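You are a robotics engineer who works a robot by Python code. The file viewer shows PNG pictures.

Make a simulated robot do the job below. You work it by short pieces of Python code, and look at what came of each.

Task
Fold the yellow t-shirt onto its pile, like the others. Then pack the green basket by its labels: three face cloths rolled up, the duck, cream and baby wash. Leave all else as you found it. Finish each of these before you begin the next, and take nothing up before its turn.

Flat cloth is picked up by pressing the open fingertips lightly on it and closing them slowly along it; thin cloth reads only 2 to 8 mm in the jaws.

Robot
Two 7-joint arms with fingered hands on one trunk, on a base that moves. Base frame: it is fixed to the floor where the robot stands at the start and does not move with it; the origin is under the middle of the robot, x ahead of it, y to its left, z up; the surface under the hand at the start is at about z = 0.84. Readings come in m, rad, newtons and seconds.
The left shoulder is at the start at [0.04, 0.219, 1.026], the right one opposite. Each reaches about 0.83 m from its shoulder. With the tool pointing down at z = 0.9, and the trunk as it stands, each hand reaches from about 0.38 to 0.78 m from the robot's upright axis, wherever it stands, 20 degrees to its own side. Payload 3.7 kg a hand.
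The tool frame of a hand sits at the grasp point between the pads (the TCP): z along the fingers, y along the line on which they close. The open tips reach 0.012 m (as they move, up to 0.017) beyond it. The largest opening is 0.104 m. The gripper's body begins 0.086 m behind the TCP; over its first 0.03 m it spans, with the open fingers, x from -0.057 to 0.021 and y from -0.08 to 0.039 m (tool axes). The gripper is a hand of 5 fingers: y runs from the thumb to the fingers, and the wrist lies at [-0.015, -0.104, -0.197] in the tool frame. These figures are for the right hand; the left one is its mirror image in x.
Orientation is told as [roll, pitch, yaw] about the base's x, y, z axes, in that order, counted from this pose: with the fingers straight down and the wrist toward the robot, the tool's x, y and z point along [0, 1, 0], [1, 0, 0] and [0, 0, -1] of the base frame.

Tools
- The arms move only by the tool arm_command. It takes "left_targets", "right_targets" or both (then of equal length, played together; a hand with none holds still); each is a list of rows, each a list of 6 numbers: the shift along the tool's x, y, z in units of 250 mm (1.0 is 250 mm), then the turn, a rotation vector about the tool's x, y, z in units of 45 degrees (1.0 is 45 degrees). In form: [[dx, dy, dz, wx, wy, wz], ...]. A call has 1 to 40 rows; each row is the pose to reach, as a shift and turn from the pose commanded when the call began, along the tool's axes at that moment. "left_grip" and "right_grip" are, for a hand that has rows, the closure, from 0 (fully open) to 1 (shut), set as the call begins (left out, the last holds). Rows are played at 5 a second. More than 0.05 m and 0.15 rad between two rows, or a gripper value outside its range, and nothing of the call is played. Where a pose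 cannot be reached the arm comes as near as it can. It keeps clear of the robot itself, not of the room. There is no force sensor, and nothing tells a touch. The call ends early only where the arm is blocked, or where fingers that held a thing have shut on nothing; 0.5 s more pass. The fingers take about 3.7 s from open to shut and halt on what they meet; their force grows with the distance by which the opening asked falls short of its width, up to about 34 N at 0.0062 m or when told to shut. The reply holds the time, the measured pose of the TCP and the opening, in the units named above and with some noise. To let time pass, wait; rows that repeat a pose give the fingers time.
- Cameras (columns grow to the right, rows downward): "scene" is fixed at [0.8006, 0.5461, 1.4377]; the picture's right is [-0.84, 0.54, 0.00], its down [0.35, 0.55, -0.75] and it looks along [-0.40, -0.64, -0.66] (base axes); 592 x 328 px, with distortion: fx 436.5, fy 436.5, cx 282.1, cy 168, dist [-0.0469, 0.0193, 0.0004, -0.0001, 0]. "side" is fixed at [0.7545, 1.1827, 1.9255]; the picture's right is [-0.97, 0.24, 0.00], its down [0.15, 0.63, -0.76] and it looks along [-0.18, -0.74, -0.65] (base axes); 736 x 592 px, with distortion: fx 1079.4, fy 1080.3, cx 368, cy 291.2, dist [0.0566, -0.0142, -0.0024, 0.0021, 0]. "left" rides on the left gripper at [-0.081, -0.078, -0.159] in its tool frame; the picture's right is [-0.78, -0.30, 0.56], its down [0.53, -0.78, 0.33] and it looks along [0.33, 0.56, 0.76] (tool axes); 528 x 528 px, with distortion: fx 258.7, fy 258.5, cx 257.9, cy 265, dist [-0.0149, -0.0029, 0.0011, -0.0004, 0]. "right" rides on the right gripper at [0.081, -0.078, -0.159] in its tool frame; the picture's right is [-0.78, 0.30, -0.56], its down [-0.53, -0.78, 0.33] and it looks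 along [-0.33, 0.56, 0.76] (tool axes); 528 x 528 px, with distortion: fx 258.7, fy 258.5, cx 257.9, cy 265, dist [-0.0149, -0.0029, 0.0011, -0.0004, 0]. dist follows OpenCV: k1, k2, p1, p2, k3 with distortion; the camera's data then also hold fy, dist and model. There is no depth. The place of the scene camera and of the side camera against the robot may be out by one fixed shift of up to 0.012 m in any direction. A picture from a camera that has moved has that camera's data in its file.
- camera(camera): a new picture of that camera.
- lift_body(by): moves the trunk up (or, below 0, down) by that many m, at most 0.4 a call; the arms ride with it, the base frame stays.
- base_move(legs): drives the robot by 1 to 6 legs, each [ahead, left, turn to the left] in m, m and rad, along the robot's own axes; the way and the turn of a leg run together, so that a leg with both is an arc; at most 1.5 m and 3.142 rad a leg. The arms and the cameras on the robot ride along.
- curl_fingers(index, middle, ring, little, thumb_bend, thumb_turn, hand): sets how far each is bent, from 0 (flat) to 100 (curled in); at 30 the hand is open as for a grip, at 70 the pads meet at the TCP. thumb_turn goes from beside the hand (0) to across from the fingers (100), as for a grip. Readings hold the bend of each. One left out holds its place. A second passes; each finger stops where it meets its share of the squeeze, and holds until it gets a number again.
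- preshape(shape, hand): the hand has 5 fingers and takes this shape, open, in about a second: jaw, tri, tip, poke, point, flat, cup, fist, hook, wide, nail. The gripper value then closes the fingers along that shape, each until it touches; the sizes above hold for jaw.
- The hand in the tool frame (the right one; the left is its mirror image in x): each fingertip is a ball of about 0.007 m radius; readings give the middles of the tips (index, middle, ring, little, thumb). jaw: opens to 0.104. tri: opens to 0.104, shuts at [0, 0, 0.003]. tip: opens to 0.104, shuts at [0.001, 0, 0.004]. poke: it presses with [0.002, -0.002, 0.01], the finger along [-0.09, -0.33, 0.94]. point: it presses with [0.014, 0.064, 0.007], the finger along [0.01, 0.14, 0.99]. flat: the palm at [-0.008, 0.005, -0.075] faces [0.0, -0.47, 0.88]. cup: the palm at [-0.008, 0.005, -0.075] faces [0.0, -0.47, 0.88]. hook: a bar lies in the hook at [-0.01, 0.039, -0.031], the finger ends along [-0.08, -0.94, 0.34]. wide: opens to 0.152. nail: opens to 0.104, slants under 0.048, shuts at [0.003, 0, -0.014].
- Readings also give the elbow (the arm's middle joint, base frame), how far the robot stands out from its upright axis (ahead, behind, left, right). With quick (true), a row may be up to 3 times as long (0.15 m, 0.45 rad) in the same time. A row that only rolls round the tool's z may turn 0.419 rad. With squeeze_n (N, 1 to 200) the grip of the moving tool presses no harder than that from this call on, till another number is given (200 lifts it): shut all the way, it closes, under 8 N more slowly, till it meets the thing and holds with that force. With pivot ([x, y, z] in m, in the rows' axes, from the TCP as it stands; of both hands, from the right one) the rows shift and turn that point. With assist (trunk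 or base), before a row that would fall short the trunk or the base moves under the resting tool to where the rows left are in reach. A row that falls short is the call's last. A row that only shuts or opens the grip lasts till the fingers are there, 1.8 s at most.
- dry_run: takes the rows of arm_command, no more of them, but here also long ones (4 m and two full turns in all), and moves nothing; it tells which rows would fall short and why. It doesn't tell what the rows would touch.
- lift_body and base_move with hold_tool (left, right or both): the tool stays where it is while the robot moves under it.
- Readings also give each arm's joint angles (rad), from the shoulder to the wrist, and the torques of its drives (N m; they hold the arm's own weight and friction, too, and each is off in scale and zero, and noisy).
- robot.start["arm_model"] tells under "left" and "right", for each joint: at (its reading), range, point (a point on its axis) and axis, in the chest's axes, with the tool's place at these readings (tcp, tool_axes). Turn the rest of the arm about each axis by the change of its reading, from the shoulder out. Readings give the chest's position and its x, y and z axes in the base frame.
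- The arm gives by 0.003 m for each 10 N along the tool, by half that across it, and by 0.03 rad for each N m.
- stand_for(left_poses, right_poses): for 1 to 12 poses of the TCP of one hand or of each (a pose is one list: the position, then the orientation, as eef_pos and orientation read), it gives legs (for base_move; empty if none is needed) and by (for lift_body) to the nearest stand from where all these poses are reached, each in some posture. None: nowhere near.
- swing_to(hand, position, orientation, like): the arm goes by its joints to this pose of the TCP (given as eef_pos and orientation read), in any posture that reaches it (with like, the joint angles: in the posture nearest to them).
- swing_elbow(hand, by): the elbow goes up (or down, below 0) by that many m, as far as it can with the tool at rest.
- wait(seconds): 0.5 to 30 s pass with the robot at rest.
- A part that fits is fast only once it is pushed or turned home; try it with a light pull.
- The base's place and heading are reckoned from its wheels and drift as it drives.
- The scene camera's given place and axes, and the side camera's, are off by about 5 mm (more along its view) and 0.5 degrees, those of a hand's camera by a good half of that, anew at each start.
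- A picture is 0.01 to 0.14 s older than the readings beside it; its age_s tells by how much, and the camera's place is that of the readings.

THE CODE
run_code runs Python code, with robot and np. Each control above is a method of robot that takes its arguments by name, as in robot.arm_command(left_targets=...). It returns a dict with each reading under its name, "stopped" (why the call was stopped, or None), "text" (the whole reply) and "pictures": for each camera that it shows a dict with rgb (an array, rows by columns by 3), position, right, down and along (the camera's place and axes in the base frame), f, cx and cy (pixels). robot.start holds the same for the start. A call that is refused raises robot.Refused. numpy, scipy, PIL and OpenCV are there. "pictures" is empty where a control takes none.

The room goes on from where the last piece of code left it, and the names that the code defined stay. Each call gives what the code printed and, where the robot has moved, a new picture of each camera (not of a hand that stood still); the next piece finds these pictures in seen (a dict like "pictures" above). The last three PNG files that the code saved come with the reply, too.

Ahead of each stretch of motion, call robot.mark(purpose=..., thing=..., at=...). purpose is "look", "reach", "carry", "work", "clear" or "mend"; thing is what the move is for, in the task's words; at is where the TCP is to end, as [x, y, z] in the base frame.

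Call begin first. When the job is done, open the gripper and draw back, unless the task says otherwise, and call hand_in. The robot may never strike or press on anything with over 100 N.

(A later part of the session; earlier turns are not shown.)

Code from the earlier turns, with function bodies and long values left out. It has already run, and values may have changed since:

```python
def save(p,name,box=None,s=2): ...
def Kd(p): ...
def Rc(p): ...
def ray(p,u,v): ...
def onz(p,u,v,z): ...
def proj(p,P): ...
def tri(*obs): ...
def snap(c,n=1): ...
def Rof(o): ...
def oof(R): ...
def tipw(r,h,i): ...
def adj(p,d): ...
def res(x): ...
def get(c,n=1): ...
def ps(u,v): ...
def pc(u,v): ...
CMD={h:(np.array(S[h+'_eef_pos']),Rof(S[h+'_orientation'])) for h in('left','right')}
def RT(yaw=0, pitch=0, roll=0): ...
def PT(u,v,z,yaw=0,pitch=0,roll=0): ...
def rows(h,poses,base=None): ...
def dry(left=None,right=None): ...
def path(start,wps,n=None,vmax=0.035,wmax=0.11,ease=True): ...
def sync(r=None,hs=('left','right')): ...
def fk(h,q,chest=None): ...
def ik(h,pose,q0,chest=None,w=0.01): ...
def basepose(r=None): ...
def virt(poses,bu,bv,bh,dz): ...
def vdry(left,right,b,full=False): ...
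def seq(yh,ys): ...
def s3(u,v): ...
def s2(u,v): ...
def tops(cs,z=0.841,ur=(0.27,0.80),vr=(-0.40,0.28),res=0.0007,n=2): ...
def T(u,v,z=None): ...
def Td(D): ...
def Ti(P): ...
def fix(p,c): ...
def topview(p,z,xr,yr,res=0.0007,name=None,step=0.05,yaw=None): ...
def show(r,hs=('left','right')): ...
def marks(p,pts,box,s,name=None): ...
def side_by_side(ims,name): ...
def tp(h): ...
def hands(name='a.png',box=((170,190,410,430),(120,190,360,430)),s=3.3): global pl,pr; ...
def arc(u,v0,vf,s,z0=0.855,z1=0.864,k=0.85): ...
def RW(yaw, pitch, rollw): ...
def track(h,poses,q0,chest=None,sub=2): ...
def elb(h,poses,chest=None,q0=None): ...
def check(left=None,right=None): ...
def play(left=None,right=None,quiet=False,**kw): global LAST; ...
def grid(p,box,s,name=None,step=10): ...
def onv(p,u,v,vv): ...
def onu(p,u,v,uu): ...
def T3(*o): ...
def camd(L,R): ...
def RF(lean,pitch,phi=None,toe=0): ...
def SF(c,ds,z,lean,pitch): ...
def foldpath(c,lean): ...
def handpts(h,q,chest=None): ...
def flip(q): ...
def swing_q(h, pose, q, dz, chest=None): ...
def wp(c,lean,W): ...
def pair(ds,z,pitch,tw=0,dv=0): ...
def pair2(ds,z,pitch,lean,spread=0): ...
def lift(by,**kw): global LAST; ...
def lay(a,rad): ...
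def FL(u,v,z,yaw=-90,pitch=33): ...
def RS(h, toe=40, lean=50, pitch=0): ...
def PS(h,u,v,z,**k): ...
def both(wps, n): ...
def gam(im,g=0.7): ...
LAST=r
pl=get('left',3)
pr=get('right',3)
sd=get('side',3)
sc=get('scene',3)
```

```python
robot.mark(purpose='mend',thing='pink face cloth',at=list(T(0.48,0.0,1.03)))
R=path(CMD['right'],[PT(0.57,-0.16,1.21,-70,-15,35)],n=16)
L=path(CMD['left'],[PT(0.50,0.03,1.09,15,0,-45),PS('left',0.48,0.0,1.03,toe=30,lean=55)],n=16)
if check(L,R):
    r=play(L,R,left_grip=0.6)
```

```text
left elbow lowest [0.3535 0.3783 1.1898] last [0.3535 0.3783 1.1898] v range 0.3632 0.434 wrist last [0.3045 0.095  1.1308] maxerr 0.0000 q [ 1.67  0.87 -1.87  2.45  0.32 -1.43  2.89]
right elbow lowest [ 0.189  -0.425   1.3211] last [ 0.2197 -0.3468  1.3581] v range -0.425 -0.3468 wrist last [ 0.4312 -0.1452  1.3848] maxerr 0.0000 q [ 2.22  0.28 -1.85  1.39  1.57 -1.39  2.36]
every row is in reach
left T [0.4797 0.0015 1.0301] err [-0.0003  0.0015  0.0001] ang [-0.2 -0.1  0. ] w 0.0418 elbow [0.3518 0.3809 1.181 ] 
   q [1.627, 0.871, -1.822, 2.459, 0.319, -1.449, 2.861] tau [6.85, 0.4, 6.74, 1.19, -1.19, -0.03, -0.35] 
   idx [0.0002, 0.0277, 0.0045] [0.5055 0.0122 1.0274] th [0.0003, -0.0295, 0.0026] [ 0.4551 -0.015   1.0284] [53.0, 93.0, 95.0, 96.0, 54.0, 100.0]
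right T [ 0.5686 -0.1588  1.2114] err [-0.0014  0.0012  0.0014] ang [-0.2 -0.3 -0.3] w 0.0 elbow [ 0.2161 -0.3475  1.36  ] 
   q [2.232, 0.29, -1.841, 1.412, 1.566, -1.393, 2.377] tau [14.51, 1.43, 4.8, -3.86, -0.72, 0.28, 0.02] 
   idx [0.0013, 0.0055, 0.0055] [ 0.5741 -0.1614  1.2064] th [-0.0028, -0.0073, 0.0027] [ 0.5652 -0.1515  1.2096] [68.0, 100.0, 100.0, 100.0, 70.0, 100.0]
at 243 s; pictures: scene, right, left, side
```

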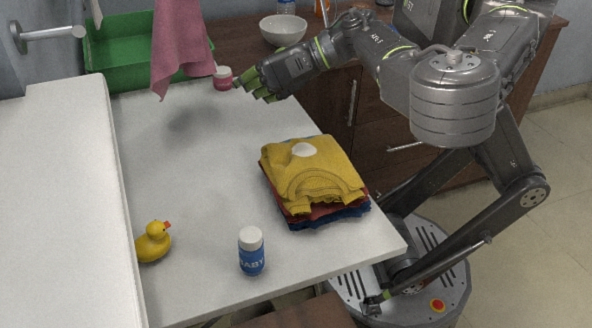

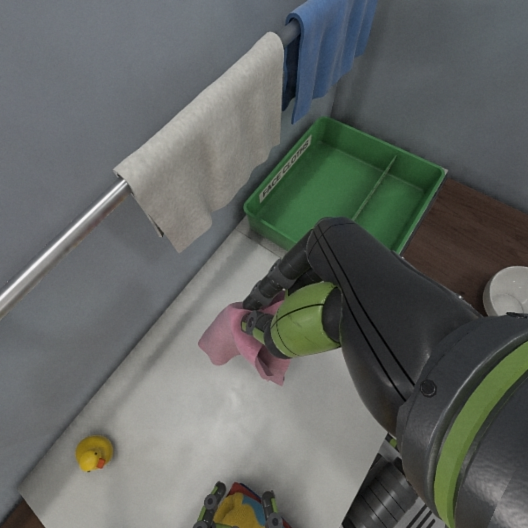

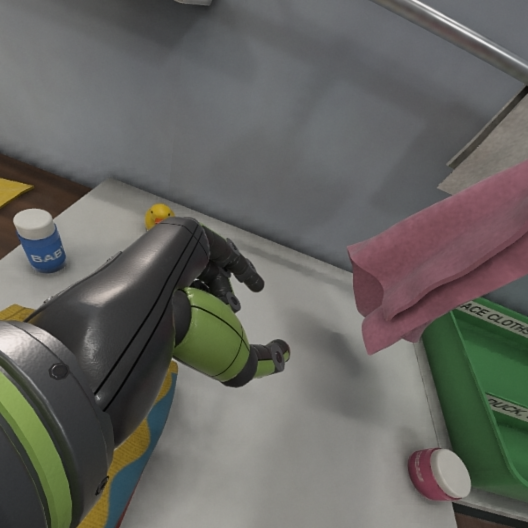

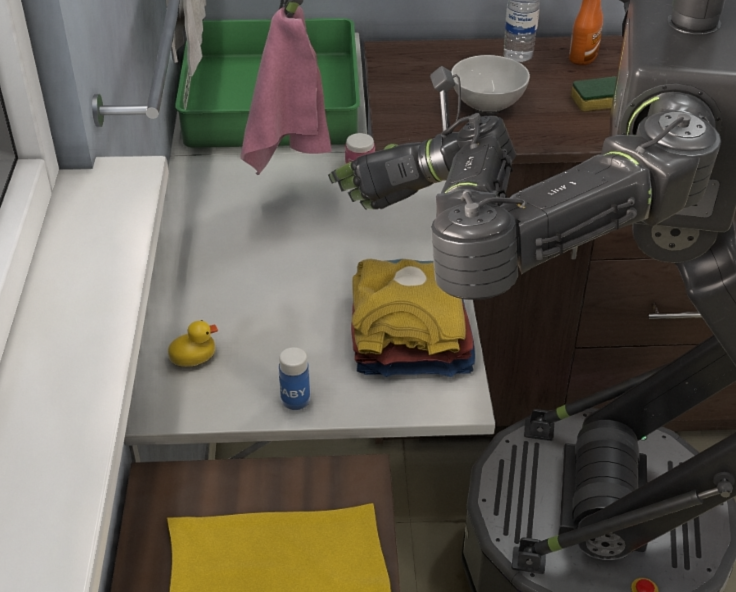

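```python
pl=get('left',2); pr=get('right',2); sd=get('side',2); sc=get('scene',2)
side_by_side([gam(grid(pl,(250,0,528,400),2.6)),gam(grid(pr,(60,220,340,528),3.2))],'a.png')
side_by_side([gam(grid(sd,(230,0,370,205),5)),gam(grid(sc,(130,0,260,135),7))],'b.png')
```

```text
at 245 s; pictures: a.png, b.png
```

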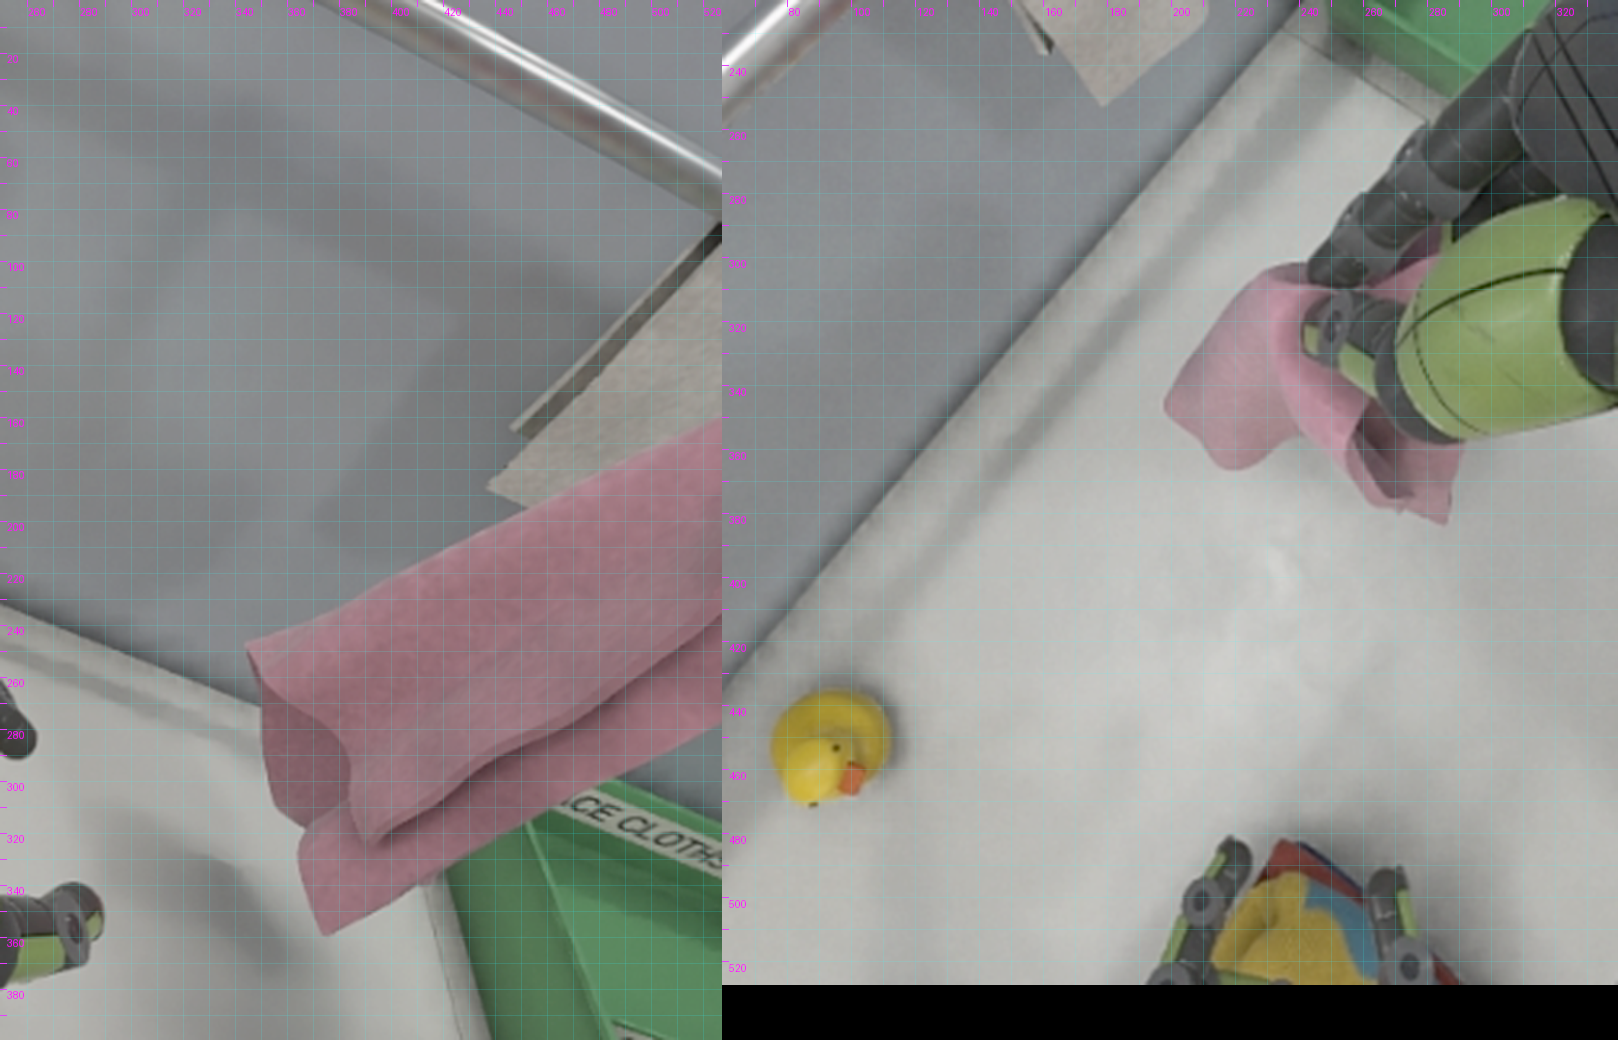

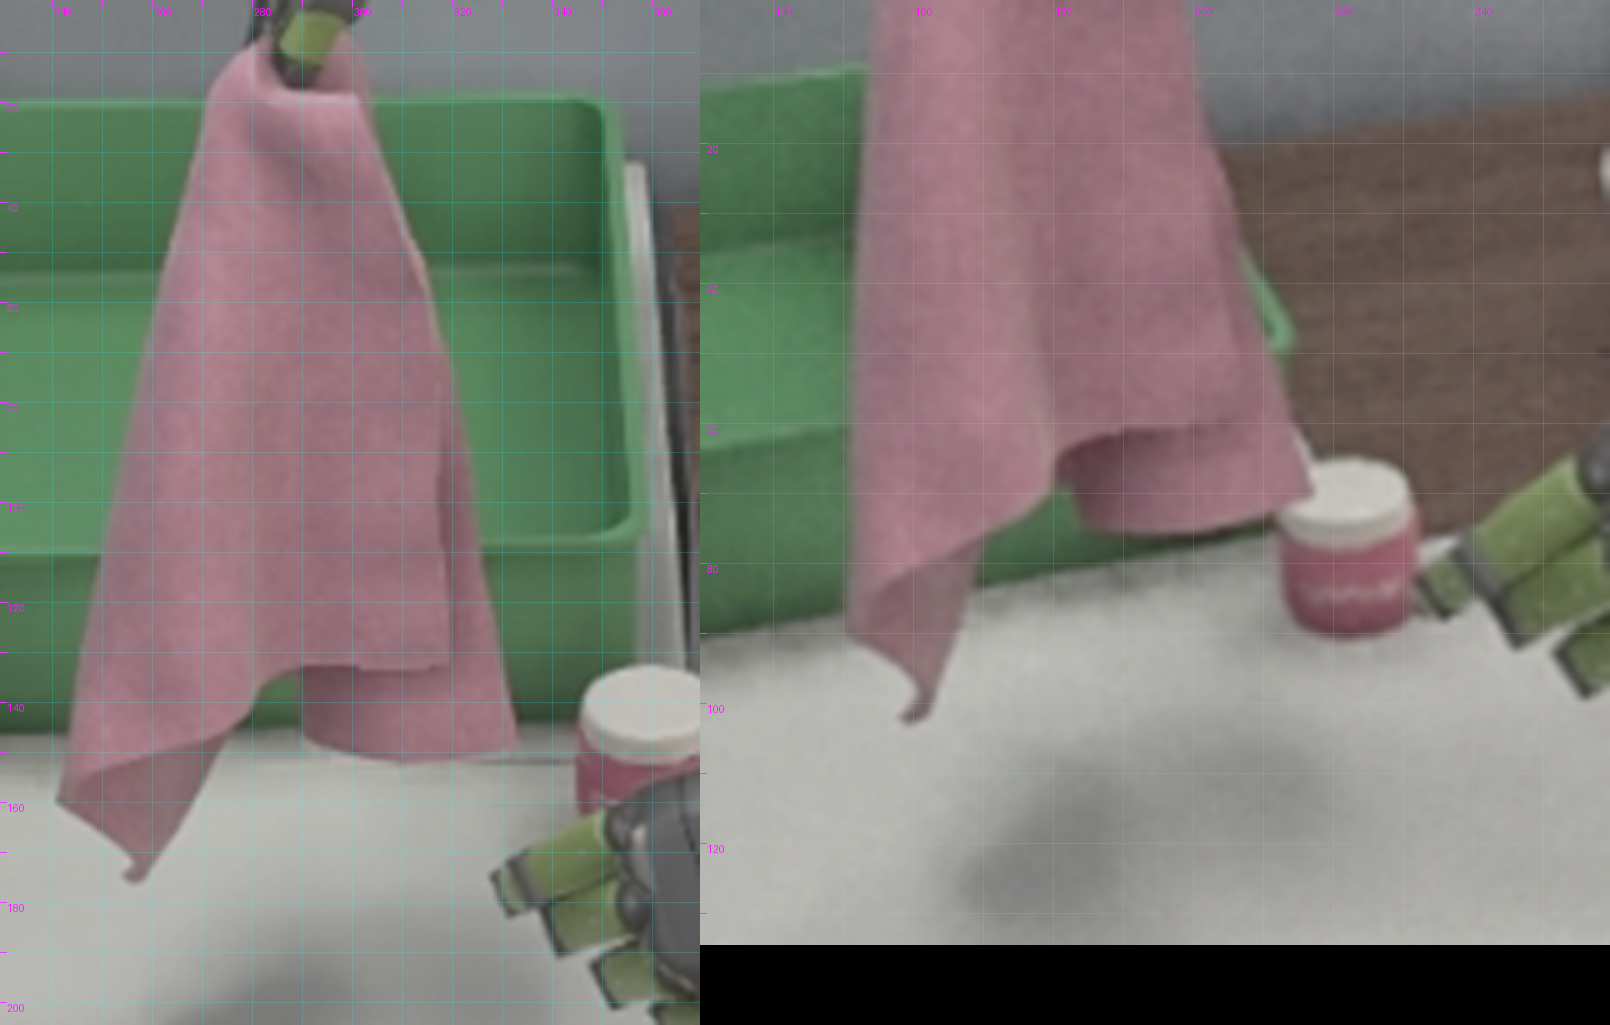

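```python
print('B',T3((sd,319.5,132.5),(sc,206,60),(pl,392,325.5),(pr,272,379)))
print('D',T3((sd,333,150),(sc,217,70),(pl,375,359),(pr,286,383)))
print('BC pt',T3((sd,300,133),(sc,192,61),(pl,384,305)))
print('valley',T3((sd,283,135.5),(sc,181,64),(pl,381,285)))
print('AB',T3((sd,318,110),(pl,415,306)),T3((sd,319,82),(pl,445,288)))
print('D far',T3((sd,290,147),(sc,184,73),(pl,365,325)))
```

```text
B (array([ 0.5279, -0.1212,  1.0184]), [0.0011, 0.0037, 0.0042, 0.0035])
D (array([ 0.5075, -0.1258,  0.9858]), [0.0013, 0.0019, 0.0022, 0.0017])
BC pt (array([ 0.5577, -0.1291,  1.0131]), [0.0012, 0.0021, 0.0033])
valley (array([ 0.5831, -0.1264,  1.013 ]), [0.0015, 0.0014, 0.0006])
AB (array([ 0.528 , -0.1246,  1.0535]), [0.0035, 0.0035]) (array([ 0.525 , -0.1275,  1.0911]), [0.011, 0.011])
D far (array([ 0.572 , -0.1476,  0.9715]), [0.006, 0.0094, 0.0154])
at 245 s; pictures: none, as the robot has not moved
```

```python
pl=get('left',2); pr=get('right',2); sd=get('side',2); sc=get('scene',2)
side_by_side([gam(grid(pl,(345,250,485,370),7)),gam(grid(pr,(230,330,310,400),10))],'a.png')
side_by_side([gam(grid(sd,(270,70,350,160),9)),gam(grid(sc,(170,25,230,85),12))],'b.png')
```

```text
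at 245 s; pictures: a.png, b.png
```

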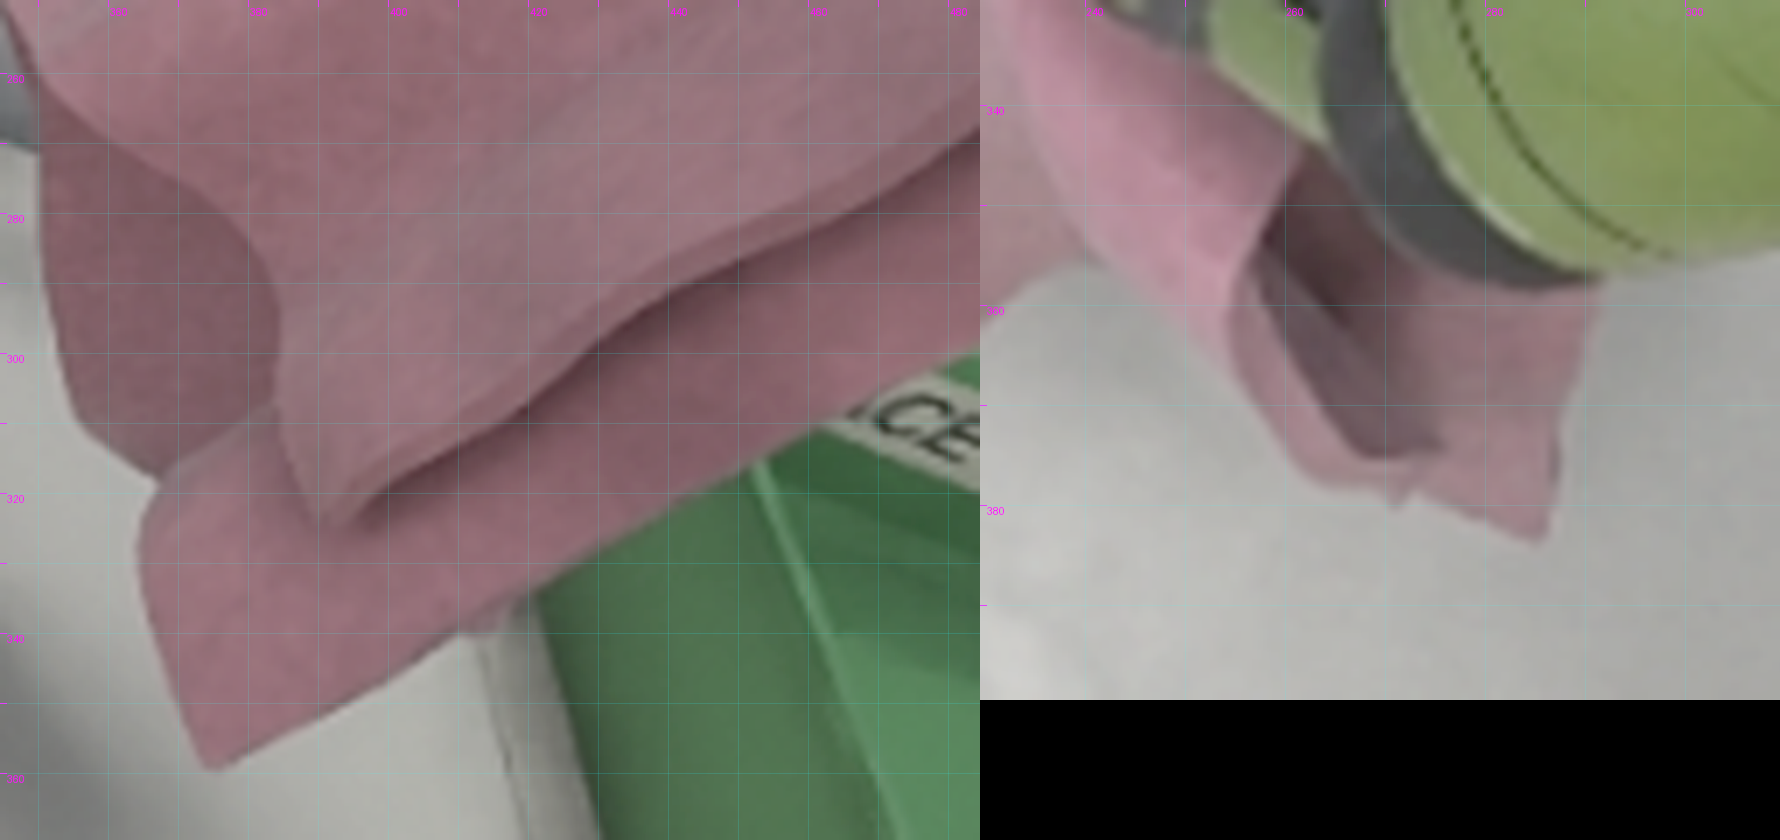

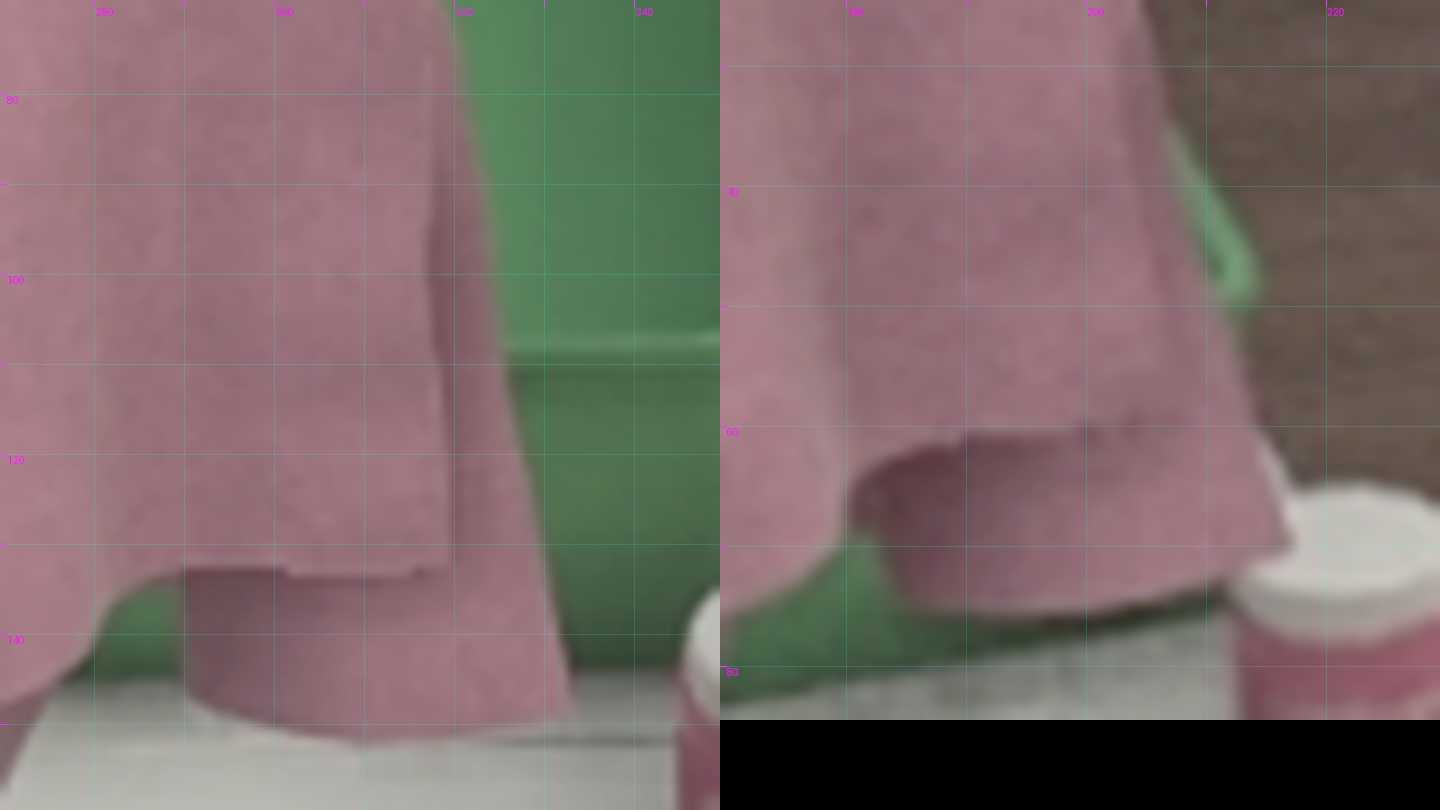

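```python
def curve(pa,A,pb,B):
    B=np.array(B,float); t=np.r_[0,np.cumsum(np.linalg.norm(np.diff(B,axis=0),axis=1))]; tt=np.linspace(0,t[-1],200)
    BB=np.c_[np.interp(tt,t,B[:,0]),np.interp(tt,t,B[:,1])]; out=[]
    for a in A:
        c=[T3((pa,*a),(pb,*b)) for b in BB]; i=int(np.argmin([x[1][0] for x in c])); out.append(c[i])
    return out
for x in curve(pl,[(392,325),(400,319),(415,309),(428,299),(440,290),(465,278)],sd,[(319.7,140),(319.5,132.5),(319,120),(318,110),(317,98),(318,82),(318,60)]): print('AB',x)
for x in curve(pl,[(375,359),(410,340),(440,323),(462,311)],sd,[(334,156),(333,150),(329,125),(326,108),(323,85),(320,72),(316,55)]): print('AD',x)
for x in curve(pl,[(371,350),(365,335),(365,325),(368,317),(383,307)],sd,[(333,150),(320,151.5),(310,152),(300,150.5),(290,147),(290,133)]): print('DC',x)
for x in curve(pl,[(388,320),(384,305),(384,295),(380,283),(370,276)],sd,[(319.5,132.5),(310,133.5),(300,133),(290,133),(283,135.5),(279,142),(270,148)]): print('BC',x)
```

```text
AB (array([ 0.5277, -0.1262,  1.0174]), [0.0001, 0.0001])
AB (array([ 0.5277, -0.1258,  1.0287]), [0.0001, 0.0001])
AB (array([ 0.5283, -0.1267,  1.0466]), [0.0001, 0.0001])
AB (array([ 0.529 , -0.1265,  1.0615]), [0.0, 0.0])
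AB (array([ 0.5296, -0.1266,  1.0741]), [0.0001, 0.0001])
AB (array([ 0.5282, -0.1295,  1.0938]), [0.0001, 0.0001])
AD (array([ 0.5075, -0.1291,  0.984 ]), [0.0001, 0.0001])
AD (array([ 0.5127, -0.1372,  1.0232]), [0.0002, 0.0002])
AD (array([ 0.5168, -0.1428,  1.0523]), [0.0001, 0.0001])
AD (array([ 0.5186, -0.1461,  1.0712]), [0.0002, 0.0002])
DC (array([ 0.5174, -0.1272,  0.9822]), [0.0, 0.0])
DC (array([ 0.5291, -0.1182,  0.9868]), [0.0, 0.0])
DC (array([ 0.5441, -0.1217,  0.9841]), [0.0, 0.0])
DC (array([ 0.5578, -0.1279,  0.9829]), [0.0, 0.0])
DC (array([ 0.5749, -0.145 ,  0.9893]), [0.0001, 0.0001])
BC (array([ 0.5288, -0.1196,  1.0205]), [0.0, 0.0])
BC (array([ 0.5464, -0.1186,  1.0202]), [0.0, 0.0])
BC (array([ 0.5615, -0.1219,  1.0191]), [0.0, 0.0])
BC (array([ 0.572 , -0.1156,  1.0234]), [0.0, 0.0])
BC (array([ 0.5578, -0.0914,  1.0383]), [0.0, 0.0])
at 245 s; pictures: none, as the robot has not moved
```

```python
robot.mark(purpose='mend',thing='pink face cloth',at=list(T(0.530,-0.126,1.0)))
kk=dict(toe=52,lean=60)
L=path(CMD['left'],[PS('left',0.468,-0.10,1.008,toe=46,lean=60),PS('left',0.485,-0.128,1.003,**kk),PS('left',0.530,-0.127,1.000,**kk)],n=12)
print(camd(L,[CMD['right']]*12))
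if check(L):
    r=play(L,left_grip=0.55)
    pl=get('left',2); sd=get('side',2); sc=get('scene',2)
    side_by_side([gam(grid(pl,(180,200,400,420),4)),gam(grid(sd,(270,70,400,190),7))],'a.png')
```

```text
[0.32 0.32 0.32 0.32 0.32 0.32 0.31 0.31 0.3  0.3  0.29 0.28]
left elbow lowest [0.393  0.1708 1.0889] last [0.396  0.1851 1.0951] v range 0.1708 0.3569 wrist last [ 0.3253 -0.0996  1.0856] maxerr 0.0069 q [ 1.32  0.22 -1.61  1.87  0.18 -1.9   2.97]
every row is in reach
left T [ 0.53   -0.1273  1.0009] err [ 0.     -0.0003  0.0009] ang [0.1 0.1 0. ] w 0.0459 elbow [0.2841 0.147  0.9319] 
   q [0.667, 0.01, -0.942, 1.874, -0.539, -1.765, 2.22] tau [6.72, -3.49, 3.46, 4.97, -1.23, 0.54, -0.28] 
   idx [0.0, 0.0292, 0.0039] [ 0.5506 -0.1063  0.9989] th [-0.0001, -0.0309, 0.0031] [ 0.5131 -0.1533  0.9994] [52.0, 93.0, 95.0, 96.0, 52.0, 100.0]
at 250 s; pictures: scene, left, side, a.png
```

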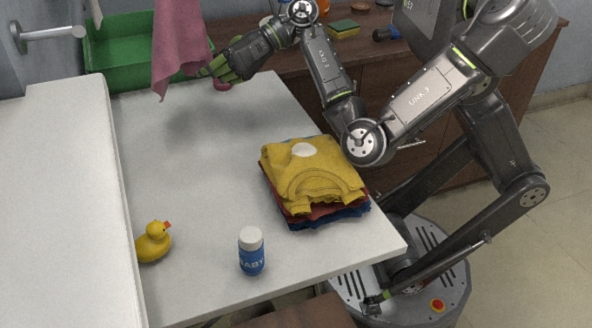

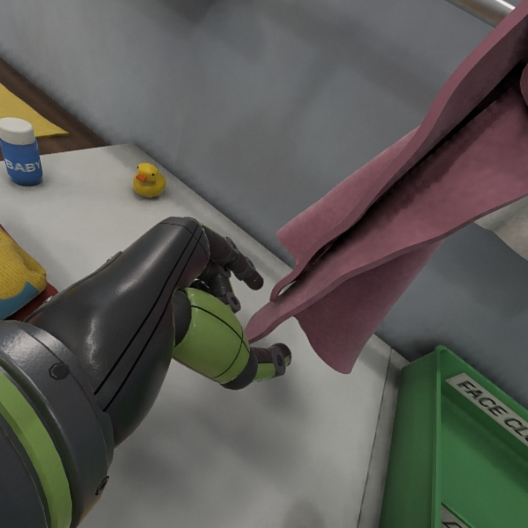

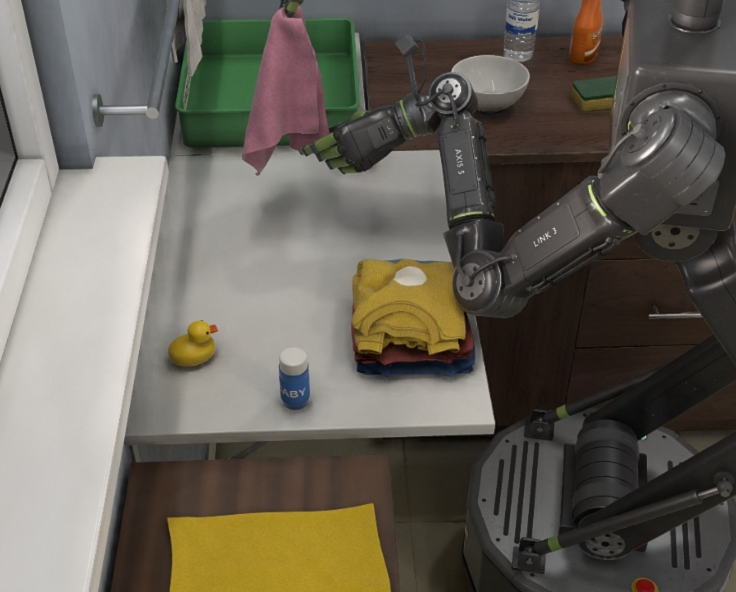

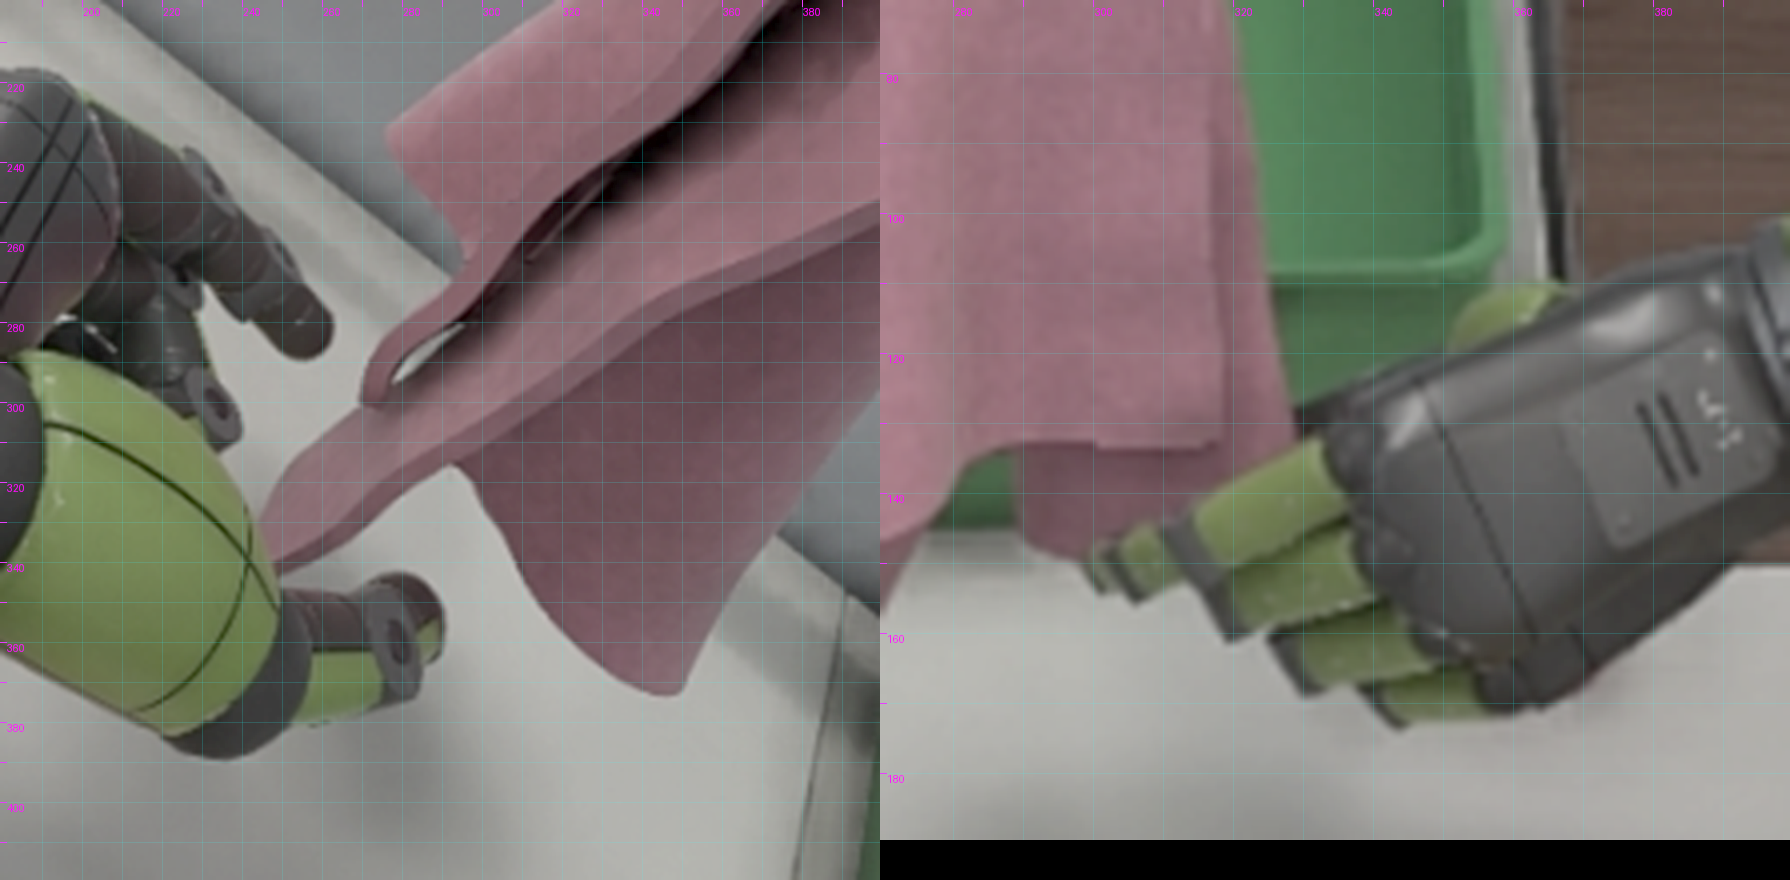

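```python
sd=get('side',3); sc=get('scene',3)
side_by_side([grid(sd,(335,225,535,390),4.6),grid(sc,(245,100,405,240),5.4)],'b.png')
P=fk('left',LAST['left_joint angles'])[2]; print(Ti(P))
```

```text
[[ 0.0733  0.1361  1.175 ]
 [ 0.0884  0.2029  1.1751]
 [ 0.146   0.1909  1.1002]
 [ 0.2859  0.1453  0.9328]
 [ 0.3069  0.0612  0.9737]
 [ 0.3237 -0.1009  1.088 ]
 [ 0.374  -0.0982  1.066 ]]
at 250 s; pictures: b.png
```

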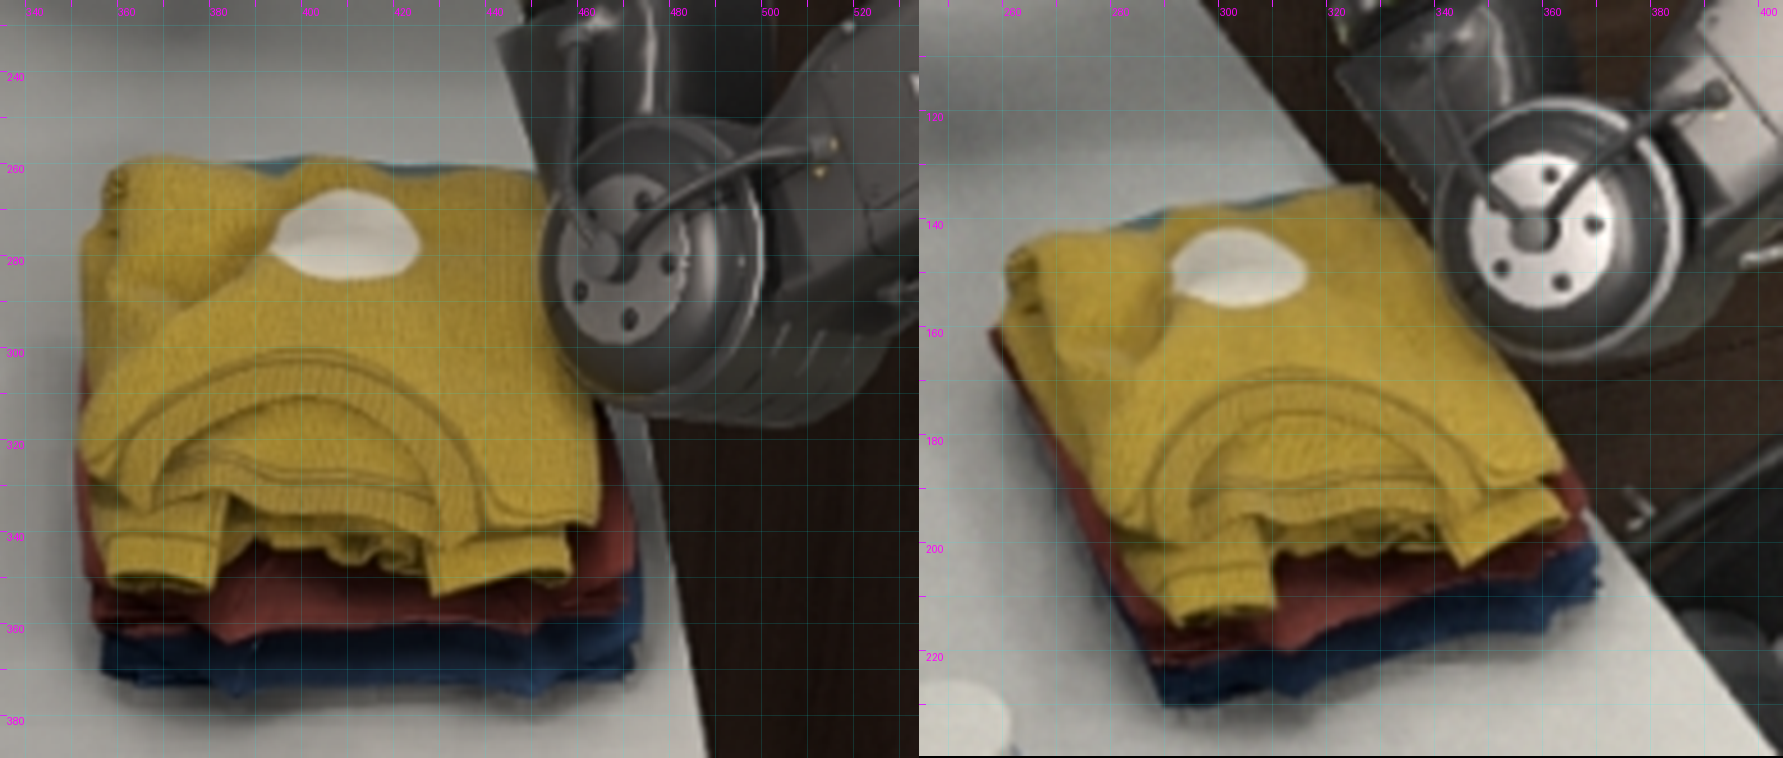

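```python
L=path(CMD['left'],[PS('left',0.527,-0.115,1.03,toe=44,lean=56),PS('left',0.52,-0.06,1.075,toe=25,lean=40),PS('left',0.515,-0.022,1.15,toe=0,lean=15)],n=22)
R=path(CMD['right'],[PT(0.55,-0.20,1.21,-5,-5,10),PT(0.52,-0.225,1.16,65,0,-20)],n=22)
# keep the pinches no farther apart than the edge is long
L2=[]
for i,((p,q),(pr_,_)) in enumerate(zip(L,R)):
    d=p-pr_; n_=np.linalg.norm(d); lim=0.216-0.012*min(1,i/5)
    L2.append((pr_+d*min(1,lim/n_),q))
L=L2
print(camd(L,R),np.round([np.linalg.norm(a[0]-b[0]) for a,b in zip(L,R)],3))
if check(L,R):
    r=play([CMD['left']]*8,left_grip=1)
    r=play(L,R)
```

```text
[0.27 0.26 0.25 0.24 0.23 0.22 0.21 0.2  0.19 0.18 0.17 0.16 0.15 0.14
 0.14 0.14 0.14 0.15 0.16 0.17 0.19 0.2 ] [0.208 0.201 0.195 0.191 0.188 0.187 0.188 0.19  0.193 0.195 0.197 0.197
 0.198 0.198 0.197 0.198 0.198 0.199 0.199 0.201 0.202 0.203]
left elbow lowest [0.2903 0.1513 0.9351] last [0.3992 0.2486 1.1269] v range 0.1513 0.2486 wrist last [0.4106 0.0435 1.3366] maxerr 0.0037 q [ 1.36  0.41 -0.71  1.87  0.86 -2.01  1.25]
right elbow lowest [ 0.1954 -0.4525  1.2607] last [ 0.1954 -0.4525  1.2607] v range -0.4525 -0.3544 wrist last [ 0.4275 -0.2971  1.3505] maxerr 0.0000 q [ 1.9   0.65 -1.49  1.49  1.85 -1.15 -0.59]
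every row is in reach
left T [ 0.5297 -0.1272  1.0006] err [-0.0003 -0.0002  0.0006] ang [0.1 0.1 0. ] w 0.0 elbow [0.2841 0.147  0.9319] 
   q [0.665, 0.01, -0.942, 1.874, -0.541, -1.766, 2.22] tau [7.26, -4.24, 3.58, 4.94, -1.05, 0.5, -0.33] 
   idx [-0.0024, 0.0008, 0.0035] [ 0.5335 -0.1292  1.0009] th [0.0008, -0.0112, 0.0028] [ 0.5244 -0.1373  0.9985] [71.0, 100.0, 100.0, 100.0, 68.0, 100.0]
left T [ 0.5138 -0.0236  1.15  ] err [-0.0012 -0.0016 -0.    ] ang [ 0.1 -0.  -0. ] w 0.0 elbow [0.3991 0.2607 1.1409] 
   q [1.415, 0.442, -0.778, 1.874, 0.925, -1.97, 1.307] tau [9.78, 3.17, 6.98, 0.01, -1.03, -0.39, -0.43] 
   idx [-0.0024, 0.0008, 0.0035] [ 0.5146 -0.0268  1.1472] th [0.0012, -0.0093, 0.0029] [ 0.5045 -0.0232  1.1469] [71.0, 100.0, 100.0, 100.0, 69.0, 100.0]
right T [ 0.5179 -0.2235  1.1615] err [-0.0021  0.0015  0.0015] ang [ 0.3 -0.4  0. ] w 0.0 elbow [ 0.1907 -0.4531  1.2611] 
   q [1.909, 0.667, -1.489, 1.51, 1.855, -1.14, -0.586] tau [14.27, 1.58, 4.91, -3.45, -0.92, 0.03, -0.17] 
   idx [0.0013, 0.0055, 0.0055] [ 0.5208 -0.2187  1.1559] th [-0.0009, -0.0065, 0.0023] [ 0.5166 -0.23    1.1596] [67.0, 100.0, 100.0, 100.0, 70.0, 100.0]
at 259 s; pictures: scene, right, left, side
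```

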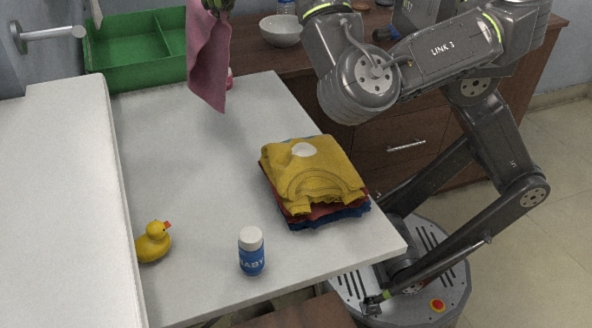

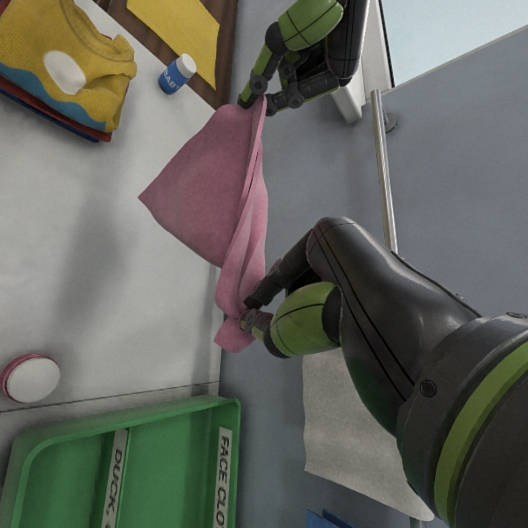

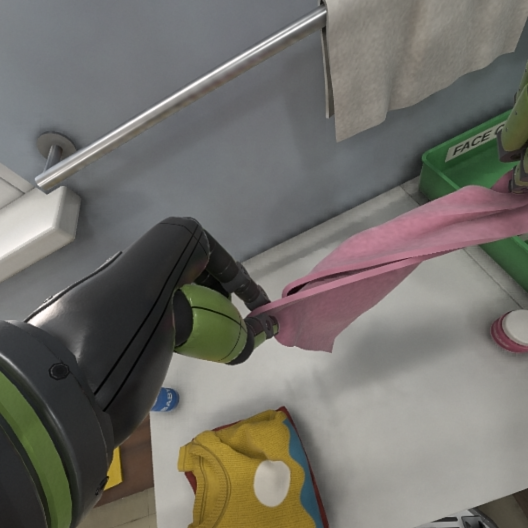

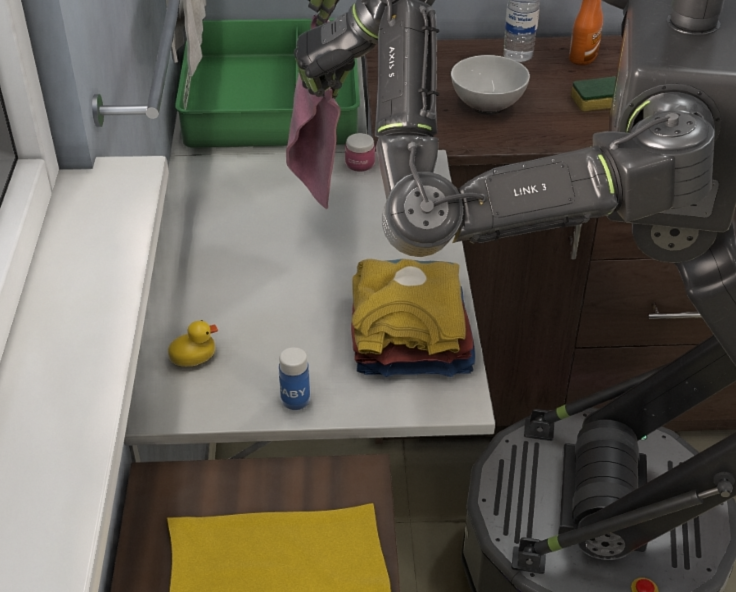

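```python
pl=get('left',2); pr=get('right',2); sd=get('side',2); sc=get('scene',2)
side_by_side([gam(grid(pl,(230,220,430,380),5)),gam(grid(pr,(190,70,310,270),4.5))],'a.png')
side_by_side([gam(grid(sd,(270,50,370,215),6)),gam(grid(sc,(170,0,250,125),8))],'b.png')
```

```text
at 260 s; pictures: a.png, b.png
```

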